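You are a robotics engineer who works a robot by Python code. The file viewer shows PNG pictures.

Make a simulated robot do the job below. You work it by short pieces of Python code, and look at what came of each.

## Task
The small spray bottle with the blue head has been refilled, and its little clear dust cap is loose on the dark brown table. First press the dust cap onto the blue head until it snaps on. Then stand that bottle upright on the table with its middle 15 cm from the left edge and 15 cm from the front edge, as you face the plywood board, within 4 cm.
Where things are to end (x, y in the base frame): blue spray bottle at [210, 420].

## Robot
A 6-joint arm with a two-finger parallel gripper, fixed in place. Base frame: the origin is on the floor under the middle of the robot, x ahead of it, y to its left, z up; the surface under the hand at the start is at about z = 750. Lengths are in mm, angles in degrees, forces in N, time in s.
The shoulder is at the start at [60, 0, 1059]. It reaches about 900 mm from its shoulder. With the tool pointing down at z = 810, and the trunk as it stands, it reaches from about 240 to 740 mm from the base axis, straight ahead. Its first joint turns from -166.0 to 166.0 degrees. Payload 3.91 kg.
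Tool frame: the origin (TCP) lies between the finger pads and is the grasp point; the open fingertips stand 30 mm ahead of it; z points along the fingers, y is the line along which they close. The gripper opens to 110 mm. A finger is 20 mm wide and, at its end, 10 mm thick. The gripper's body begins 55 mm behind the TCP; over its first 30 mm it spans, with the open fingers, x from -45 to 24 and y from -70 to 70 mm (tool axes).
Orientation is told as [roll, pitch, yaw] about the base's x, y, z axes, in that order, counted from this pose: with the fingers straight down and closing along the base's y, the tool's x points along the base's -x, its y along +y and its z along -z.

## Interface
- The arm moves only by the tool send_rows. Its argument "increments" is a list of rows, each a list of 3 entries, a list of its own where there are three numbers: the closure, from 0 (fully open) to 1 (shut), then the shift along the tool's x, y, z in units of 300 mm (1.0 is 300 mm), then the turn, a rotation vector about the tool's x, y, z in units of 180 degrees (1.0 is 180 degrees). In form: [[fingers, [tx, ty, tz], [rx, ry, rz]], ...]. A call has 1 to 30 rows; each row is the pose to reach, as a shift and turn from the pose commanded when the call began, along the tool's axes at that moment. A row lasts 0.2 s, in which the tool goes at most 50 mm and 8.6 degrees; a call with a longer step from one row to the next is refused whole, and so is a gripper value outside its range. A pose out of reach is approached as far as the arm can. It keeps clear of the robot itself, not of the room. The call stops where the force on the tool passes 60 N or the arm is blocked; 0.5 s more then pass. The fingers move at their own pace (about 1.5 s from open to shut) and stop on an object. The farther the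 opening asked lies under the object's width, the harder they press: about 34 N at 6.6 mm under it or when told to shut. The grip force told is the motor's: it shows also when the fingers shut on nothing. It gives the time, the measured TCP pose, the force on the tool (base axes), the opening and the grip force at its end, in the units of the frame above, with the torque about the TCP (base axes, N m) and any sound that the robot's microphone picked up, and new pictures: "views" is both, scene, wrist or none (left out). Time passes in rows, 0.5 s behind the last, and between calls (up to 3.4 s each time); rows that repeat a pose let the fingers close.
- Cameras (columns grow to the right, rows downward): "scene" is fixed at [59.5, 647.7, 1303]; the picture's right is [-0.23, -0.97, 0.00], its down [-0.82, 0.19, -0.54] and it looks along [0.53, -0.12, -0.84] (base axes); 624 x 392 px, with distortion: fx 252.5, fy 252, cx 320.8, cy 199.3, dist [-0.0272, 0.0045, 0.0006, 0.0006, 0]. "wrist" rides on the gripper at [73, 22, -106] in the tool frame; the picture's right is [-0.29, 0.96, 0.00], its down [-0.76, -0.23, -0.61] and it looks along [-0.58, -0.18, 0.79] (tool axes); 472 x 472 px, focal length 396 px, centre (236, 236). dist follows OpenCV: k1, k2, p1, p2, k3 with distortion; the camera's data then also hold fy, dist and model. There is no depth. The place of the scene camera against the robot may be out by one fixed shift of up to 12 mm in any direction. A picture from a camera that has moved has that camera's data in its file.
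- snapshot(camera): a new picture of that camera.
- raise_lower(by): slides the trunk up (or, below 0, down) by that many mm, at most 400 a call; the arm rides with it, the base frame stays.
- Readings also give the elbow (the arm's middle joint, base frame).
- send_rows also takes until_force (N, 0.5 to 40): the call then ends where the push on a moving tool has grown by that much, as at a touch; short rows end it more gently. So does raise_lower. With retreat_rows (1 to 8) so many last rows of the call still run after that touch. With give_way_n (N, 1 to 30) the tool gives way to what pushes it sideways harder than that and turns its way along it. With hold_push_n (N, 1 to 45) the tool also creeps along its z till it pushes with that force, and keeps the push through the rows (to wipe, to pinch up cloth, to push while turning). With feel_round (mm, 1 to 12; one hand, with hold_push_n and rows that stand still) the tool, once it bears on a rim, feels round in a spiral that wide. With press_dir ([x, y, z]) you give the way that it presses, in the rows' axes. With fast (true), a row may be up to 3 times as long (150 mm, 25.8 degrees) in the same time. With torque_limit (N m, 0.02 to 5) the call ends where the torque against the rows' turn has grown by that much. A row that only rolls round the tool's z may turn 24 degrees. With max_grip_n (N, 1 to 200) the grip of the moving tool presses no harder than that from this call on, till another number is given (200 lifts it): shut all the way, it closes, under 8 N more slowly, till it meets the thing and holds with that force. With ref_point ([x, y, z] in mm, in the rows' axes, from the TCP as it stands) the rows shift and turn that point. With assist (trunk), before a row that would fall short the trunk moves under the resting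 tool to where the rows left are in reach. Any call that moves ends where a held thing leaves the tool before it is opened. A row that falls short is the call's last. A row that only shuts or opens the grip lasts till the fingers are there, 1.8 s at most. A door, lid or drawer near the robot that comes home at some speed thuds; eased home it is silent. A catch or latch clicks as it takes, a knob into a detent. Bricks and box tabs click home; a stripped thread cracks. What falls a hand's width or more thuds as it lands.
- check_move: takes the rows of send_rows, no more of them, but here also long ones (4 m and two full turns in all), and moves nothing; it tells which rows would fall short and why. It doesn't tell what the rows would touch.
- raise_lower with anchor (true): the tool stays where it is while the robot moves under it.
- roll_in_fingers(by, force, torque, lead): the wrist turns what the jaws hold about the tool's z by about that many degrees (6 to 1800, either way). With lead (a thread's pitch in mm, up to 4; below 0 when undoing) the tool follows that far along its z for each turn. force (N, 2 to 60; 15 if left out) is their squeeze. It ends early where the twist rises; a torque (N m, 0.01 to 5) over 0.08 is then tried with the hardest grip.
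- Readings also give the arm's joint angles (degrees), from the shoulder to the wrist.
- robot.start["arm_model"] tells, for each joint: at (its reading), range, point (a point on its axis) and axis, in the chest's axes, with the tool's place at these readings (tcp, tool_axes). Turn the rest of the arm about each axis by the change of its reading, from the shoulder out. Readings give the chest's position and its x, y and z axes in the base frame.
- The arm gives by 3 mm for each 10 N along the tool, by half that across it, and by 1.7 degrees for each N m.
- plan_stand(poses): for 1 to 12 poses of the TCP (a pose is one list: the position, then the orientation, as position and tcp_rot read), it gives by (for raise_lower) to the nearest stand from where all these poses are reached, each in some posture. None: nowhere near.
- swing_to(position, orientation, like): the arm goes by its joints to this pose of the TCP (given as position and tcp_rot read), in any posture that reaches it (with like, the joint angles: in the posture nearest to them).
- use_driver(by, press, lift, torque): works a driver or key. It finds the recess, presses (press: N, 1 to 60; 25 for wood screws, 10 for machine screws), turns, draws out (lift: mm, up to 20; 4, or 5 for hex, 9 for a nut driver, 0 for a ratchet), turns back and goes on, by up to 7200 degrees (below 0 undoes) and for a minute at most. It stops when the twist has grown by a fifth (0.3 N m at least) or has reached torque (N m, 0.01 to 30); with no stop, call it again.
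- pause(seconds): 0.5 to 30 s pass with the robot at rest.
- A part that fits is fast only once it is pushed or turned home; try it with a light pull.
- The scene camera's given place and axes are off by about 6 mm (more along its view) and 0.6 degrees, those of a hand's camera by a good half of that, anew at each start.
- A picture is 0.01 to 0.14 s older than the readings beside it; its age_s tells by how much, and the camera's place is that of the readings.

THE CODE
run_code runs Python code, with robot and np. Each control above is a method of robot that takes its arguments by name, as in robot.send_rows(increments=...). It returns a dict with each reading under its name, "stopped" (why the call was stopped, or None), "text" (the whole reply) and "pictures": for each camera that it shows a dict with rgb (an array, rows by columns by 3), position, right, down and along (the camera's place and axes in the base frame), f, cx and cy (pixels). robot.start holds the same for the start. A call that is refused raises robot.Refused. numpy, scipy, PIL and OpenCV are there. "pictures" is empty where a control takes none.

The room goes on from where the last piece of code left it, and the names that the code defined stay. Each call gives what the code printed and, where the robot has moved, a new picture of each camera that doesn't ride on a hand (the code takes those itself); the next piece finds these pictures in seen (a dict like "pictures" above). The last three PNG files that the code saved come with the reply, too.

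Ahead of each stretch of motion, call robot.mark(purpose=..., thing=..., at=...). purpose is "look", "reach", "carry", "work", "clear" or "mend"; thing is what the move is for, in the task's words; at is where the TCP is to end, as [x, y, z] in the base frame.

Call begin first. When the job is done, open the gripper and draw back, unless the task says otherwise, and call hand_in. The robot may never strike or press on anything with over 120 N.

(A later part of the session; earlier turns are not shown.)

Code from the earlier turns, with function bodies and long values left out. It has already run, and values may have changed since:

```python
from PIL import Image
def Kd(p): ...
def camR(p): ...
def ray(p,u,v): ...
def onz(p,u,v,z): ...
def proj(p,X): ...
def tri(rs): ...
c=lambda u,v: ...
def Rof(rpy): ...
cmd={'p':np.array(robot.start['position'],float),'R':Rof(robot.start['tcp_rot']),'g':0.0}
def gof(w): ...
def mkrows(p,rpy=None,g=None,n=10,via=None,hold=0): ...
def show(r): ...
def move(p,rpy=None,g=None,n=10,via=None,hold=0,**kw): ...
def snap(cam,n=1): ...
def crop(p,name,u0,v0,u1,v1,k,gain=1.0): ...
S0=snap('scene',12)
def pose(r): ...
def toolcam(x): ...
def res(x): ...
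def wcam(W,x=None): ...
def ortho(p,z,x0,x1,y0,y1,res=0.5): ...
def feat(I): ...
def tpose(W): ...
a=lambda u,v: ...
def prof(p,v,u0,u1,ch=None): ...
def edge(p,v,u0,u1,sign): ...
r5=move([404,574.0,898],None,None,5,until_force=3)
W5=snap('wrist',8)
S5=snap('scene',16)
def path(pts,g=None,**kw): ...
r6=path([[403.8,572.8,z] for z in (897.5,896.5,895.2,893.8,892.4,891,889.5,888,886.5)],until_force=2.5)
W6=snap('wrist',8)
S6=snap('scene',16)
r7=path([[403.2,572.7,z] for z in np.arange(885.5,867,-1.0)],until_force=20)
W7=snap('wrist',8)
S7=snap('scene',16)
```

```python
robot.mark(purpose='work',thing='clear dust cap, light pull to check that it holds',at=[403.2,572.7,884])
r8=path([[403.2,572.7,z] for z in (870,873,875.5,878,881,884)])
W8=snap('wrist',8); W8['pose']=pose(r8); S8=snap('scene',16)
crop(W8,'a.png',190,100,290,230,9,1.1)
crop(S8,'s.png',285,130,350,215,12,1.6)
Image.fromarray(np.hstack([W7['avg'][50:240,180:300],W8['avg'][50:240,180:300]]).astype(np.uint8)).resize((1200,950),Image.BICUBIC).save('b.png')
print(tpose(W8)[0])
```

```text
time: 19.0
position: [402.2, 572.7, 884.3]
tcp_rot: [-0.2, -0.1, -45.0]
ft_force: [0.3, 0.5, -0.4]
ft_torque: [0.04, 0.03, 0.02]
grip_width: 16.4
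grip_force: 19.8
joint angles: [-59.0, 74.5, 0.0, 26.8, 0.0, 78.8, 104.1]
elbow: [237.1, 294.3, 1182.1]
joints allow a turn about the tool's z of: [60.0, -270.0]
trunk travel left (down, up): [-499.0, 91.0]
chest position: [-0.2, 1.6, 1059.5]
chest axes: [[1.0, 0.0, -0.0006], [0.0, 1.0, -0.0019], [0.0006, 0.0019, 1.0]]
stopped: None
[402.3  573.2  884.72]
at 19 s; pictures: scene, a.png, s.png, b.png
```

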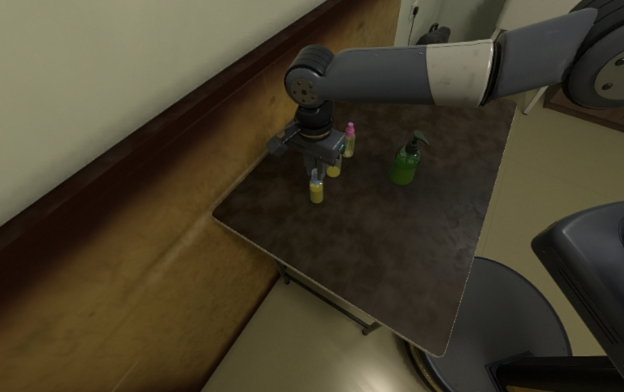

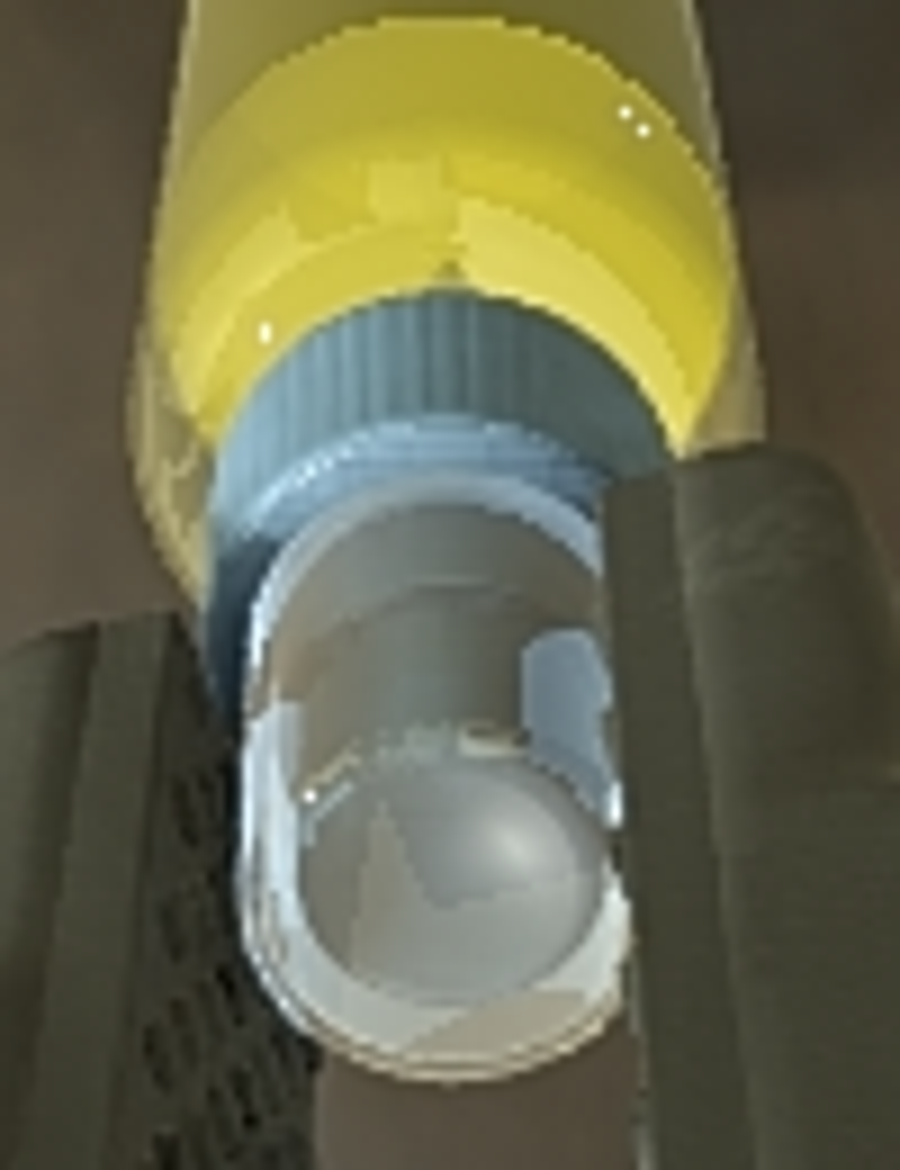

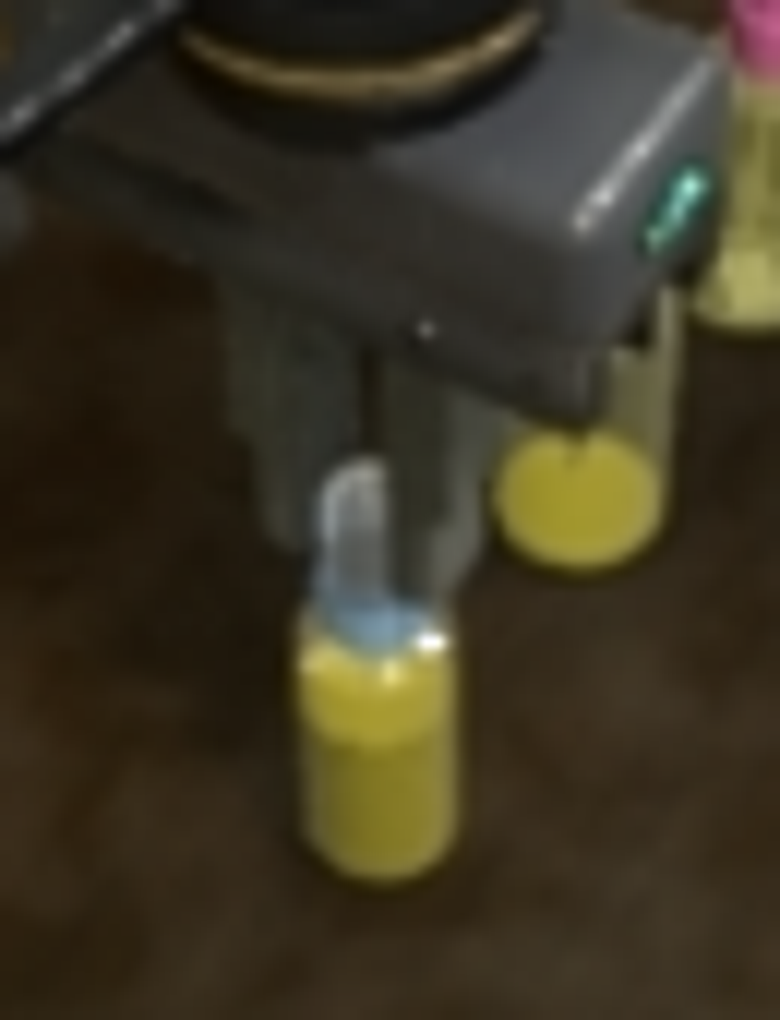

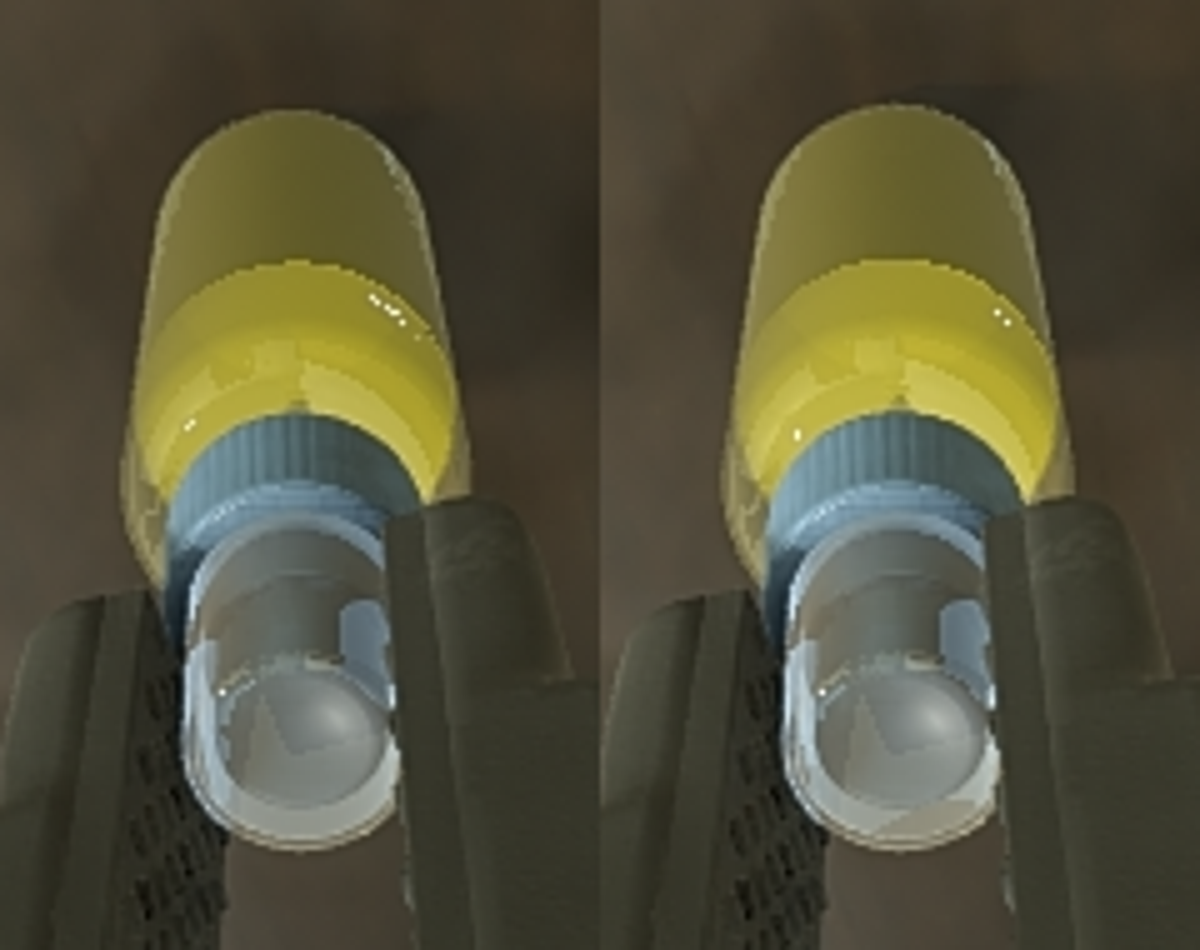

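```python
robot.mark(purpose='carry',thing='blue spray bottle',at=[210,420,876])
r9=move([210,420,882],None,None,14,via=[[385,558,905],[215,424,905]])
if not r9['stopped']:
    r10=path([[210,420,z] for z in (880,878.5,877,876,875,874,873)],until_force=3)
W10=snap('wrist',4); S10=snap('scene',8)
crop(W10,'w.png',0,0,472,472,2)
crop(S10,'s.png',340,170,480,300,7,1.5)
```

```text
time: 22.1
position: [207.9, 420.1, 882.6]
tcp_rot: [-0.2, -0.2, -45.0]
ft_force: [-0.4, 0.6, -1.5]
ft_torque: [-0.01, 0.0, 0.0]
grip_width: 16.4
grip_force: 20.3
joint angles: [-70.5, 43.0, 0.0, 91.7, -0.1, 45.4, 115.6]
elbow: [136.4, 214.7, 1346.6]
joints allow a turn about the tool's z of: [50.0, -280.0]
trunk travel left (down, up): [-499.0, 91.0]
chest position: [-0.7, 1.2, 1059.5]
chest axes: [[1.0, 0.0, -0.0001], [0.0, 1.0, -0.0016], [0.0001, 0.0016, 1.0]]
stopped: None
time: 24.2
position: [208.0, 419.6, 876.8]
tcp_rot: [-0.2, -0.1, -45.0]
ft_force: [0.3, -0.3, -0.3]
ft_torque: [0.0, 0.01, 0.02]
grip_width: 16.4
grip_force: 20.2
joint angles: [-70.5, 43.8, 0.0, 91.7, -0.1, 44.6, 115.5]
elbow: [139.4, 218.4, 1340.7]
joints allow a turn about the tool's z of: [50.0, -280.0]
trunk travel left (down, up): [-500.0, 90.0]
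chest position: [-0.7, 1.1, 1059.5]
chest axes: [[1.0, 0.0, -0.0001], [0.0, 1.0, -0.0016], [0.0001, 0.0016, 1.0]]
stopped in row 7: the force on the tool changed by as much as was asked; the commanded pose now lies on the row's line, as far along as the tool got
stopped: stopped in row 7: the force on the tool changed by as much as was asked; the commanded pose now lies on the row's line, as far along as the tool got
at 24 s; pictures: scene, w.png, s.png
```

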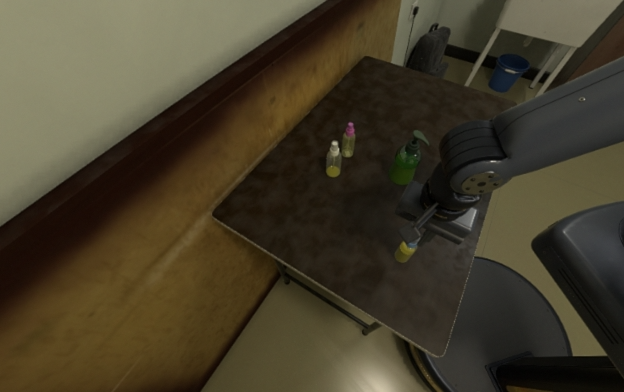

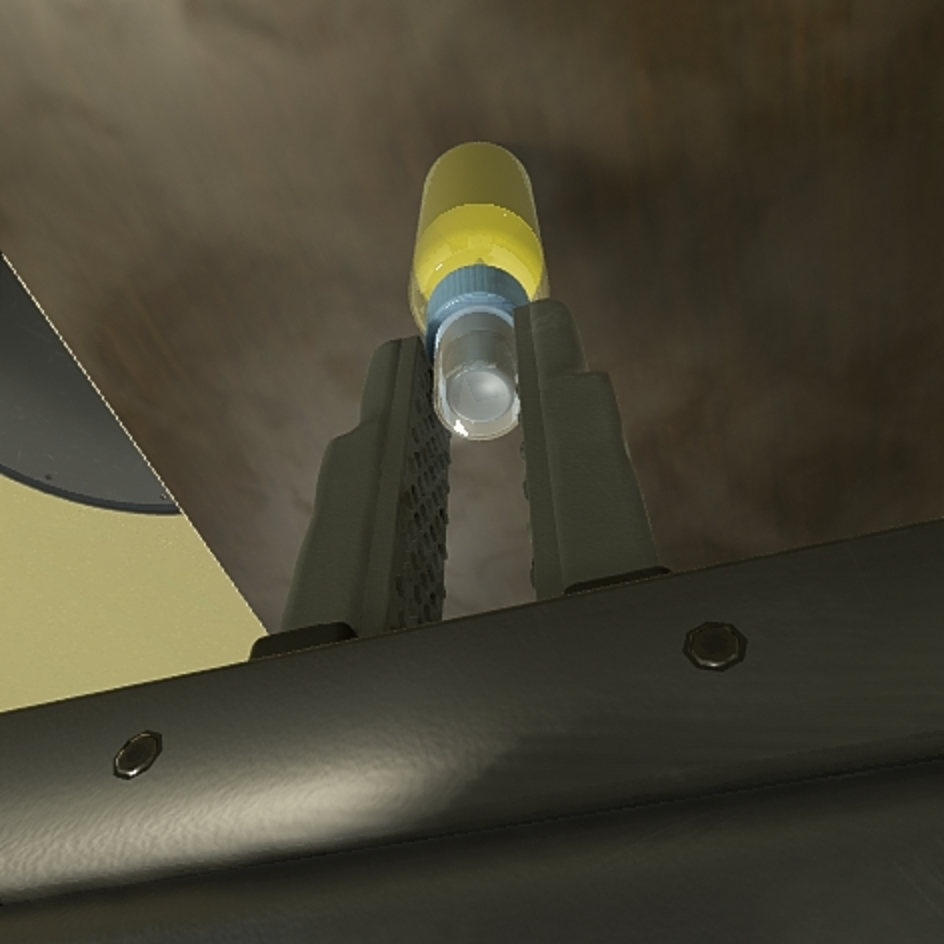

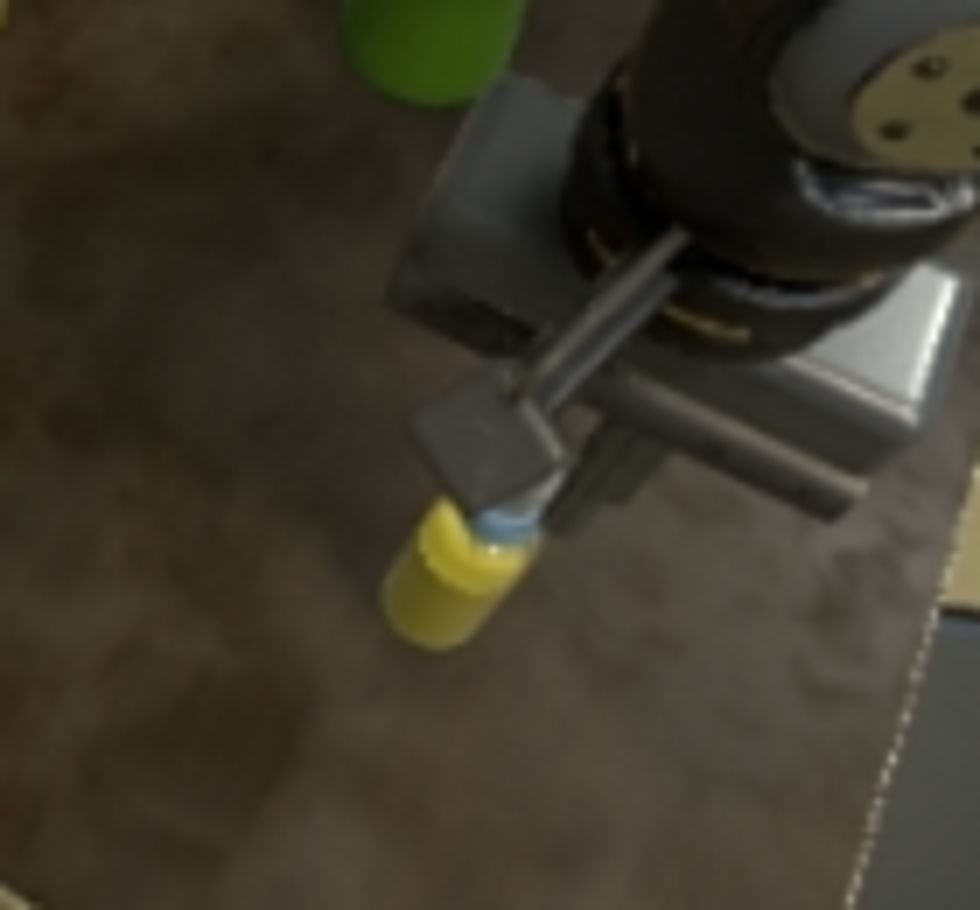

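```python
robot.mark(purpose='clear',thing='blue spray bottle',at=[208,420,1000])
rows=[[gof(40),[0,0,0],[0,0,0]],[gof(50),[0,0,-3/300],[0,0,0]]]
for w,dz in zip((62,75,88,100,110,110,110),(12,30,55,80,102,117,123)): rows.append([gof(w),[0,0,-dz/300],[0,0,0]])
r11=robot.send_rows(increments=rows); show(r11)
W11=snap('wrist',6); S11=snap('scene',12)
crop(W11,'w.png',190,0,290,110,9,1.1)
crop(S11,'s.png',290,110,480,290,5,1.5)
Image.fromarray(np.clip(np.hstack([S0['avg'][110:215,300:440],S11['avg'][110:215,300:440]])*1.6,0,255).astype(np.uint8)).resize((1400,525),Image.BICUBIC).save('b.png')
b=onz(S11,340+435/7,170+603/7,752)
FL,BL,FR=[onz(S0,u/3,v/3,750) for u,v in((1330,1078),(632,645),(1553,308))]
print(b,[abs(np.cross((E-FL)/np.linalg.norm(E-FL),b-FL)[2]) for E in(BL,FR)])
```

```text
time: 26.8
position: [208.8, 418.8, 998.6]
tcp_rot: [-0.1, -0.1, -45.0]
ft_force: [-0.5, -0.1, 0.4]
ft_torque: [0.01, 0.0, 0.0]
grip_width: 109.9
grip_force: 0.0
joint angles: [-70.4, 30.7, 0.0, 87.2, -0.1, 62.0, 115.5]
elbow: [115.2, 149.6, 1388.2]
joints allow a turn about the tool's z of: [50.0, -280.0]
trunk travel left (down, up): [-500.0, 90.0]
chest position: [-0.6, 2.3, 1060.0]
chest axes: [[1.0, 0.0, -0.0001], [0.0, 1.0, -0.0014], [0.0001, 0.0014, 1.0]]
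stopped: None
[215.24 421.02 752.  ] [np.float64(148.90705537969646), np.float64(142.51681291101343)]
at 27 s; pictures: scene, w.png, s.png, b.png
```

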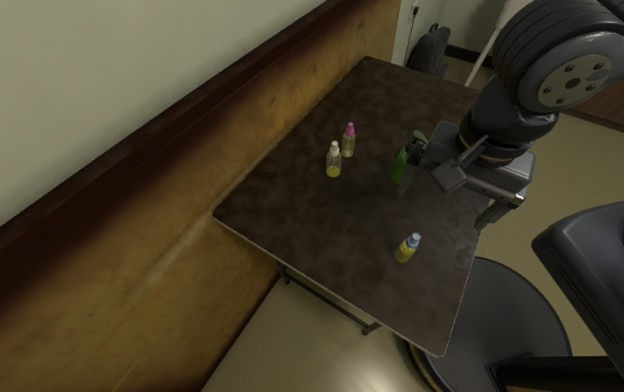

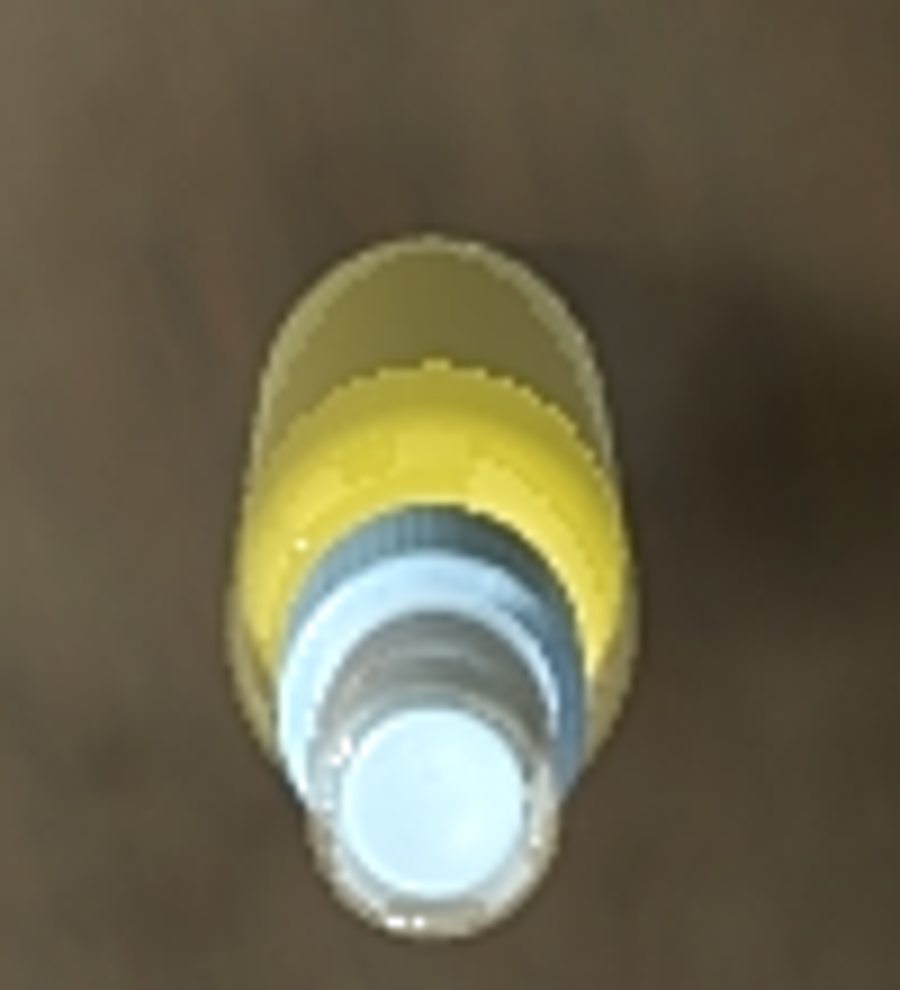

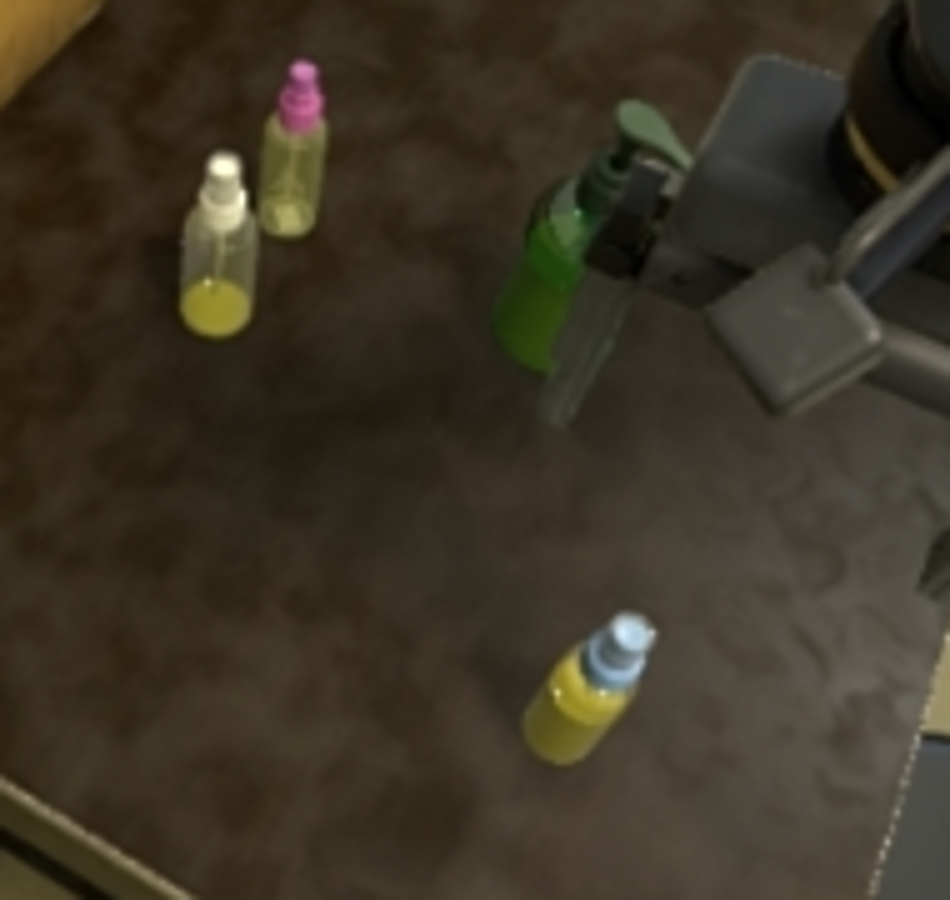

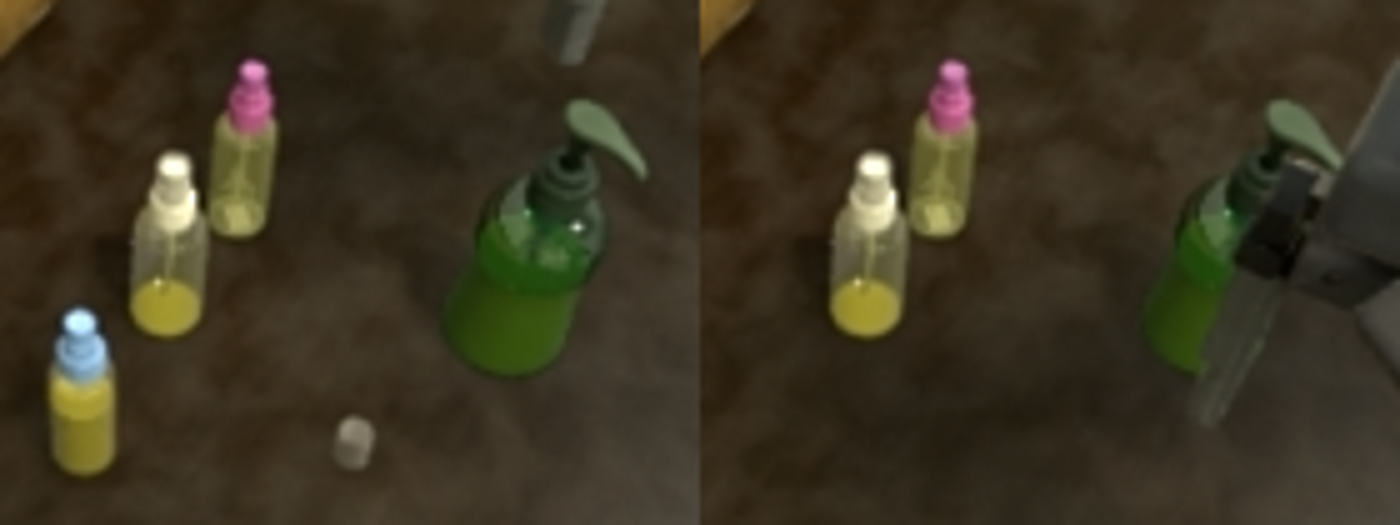

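Request:
hand_in()

```text
Handed in.
```

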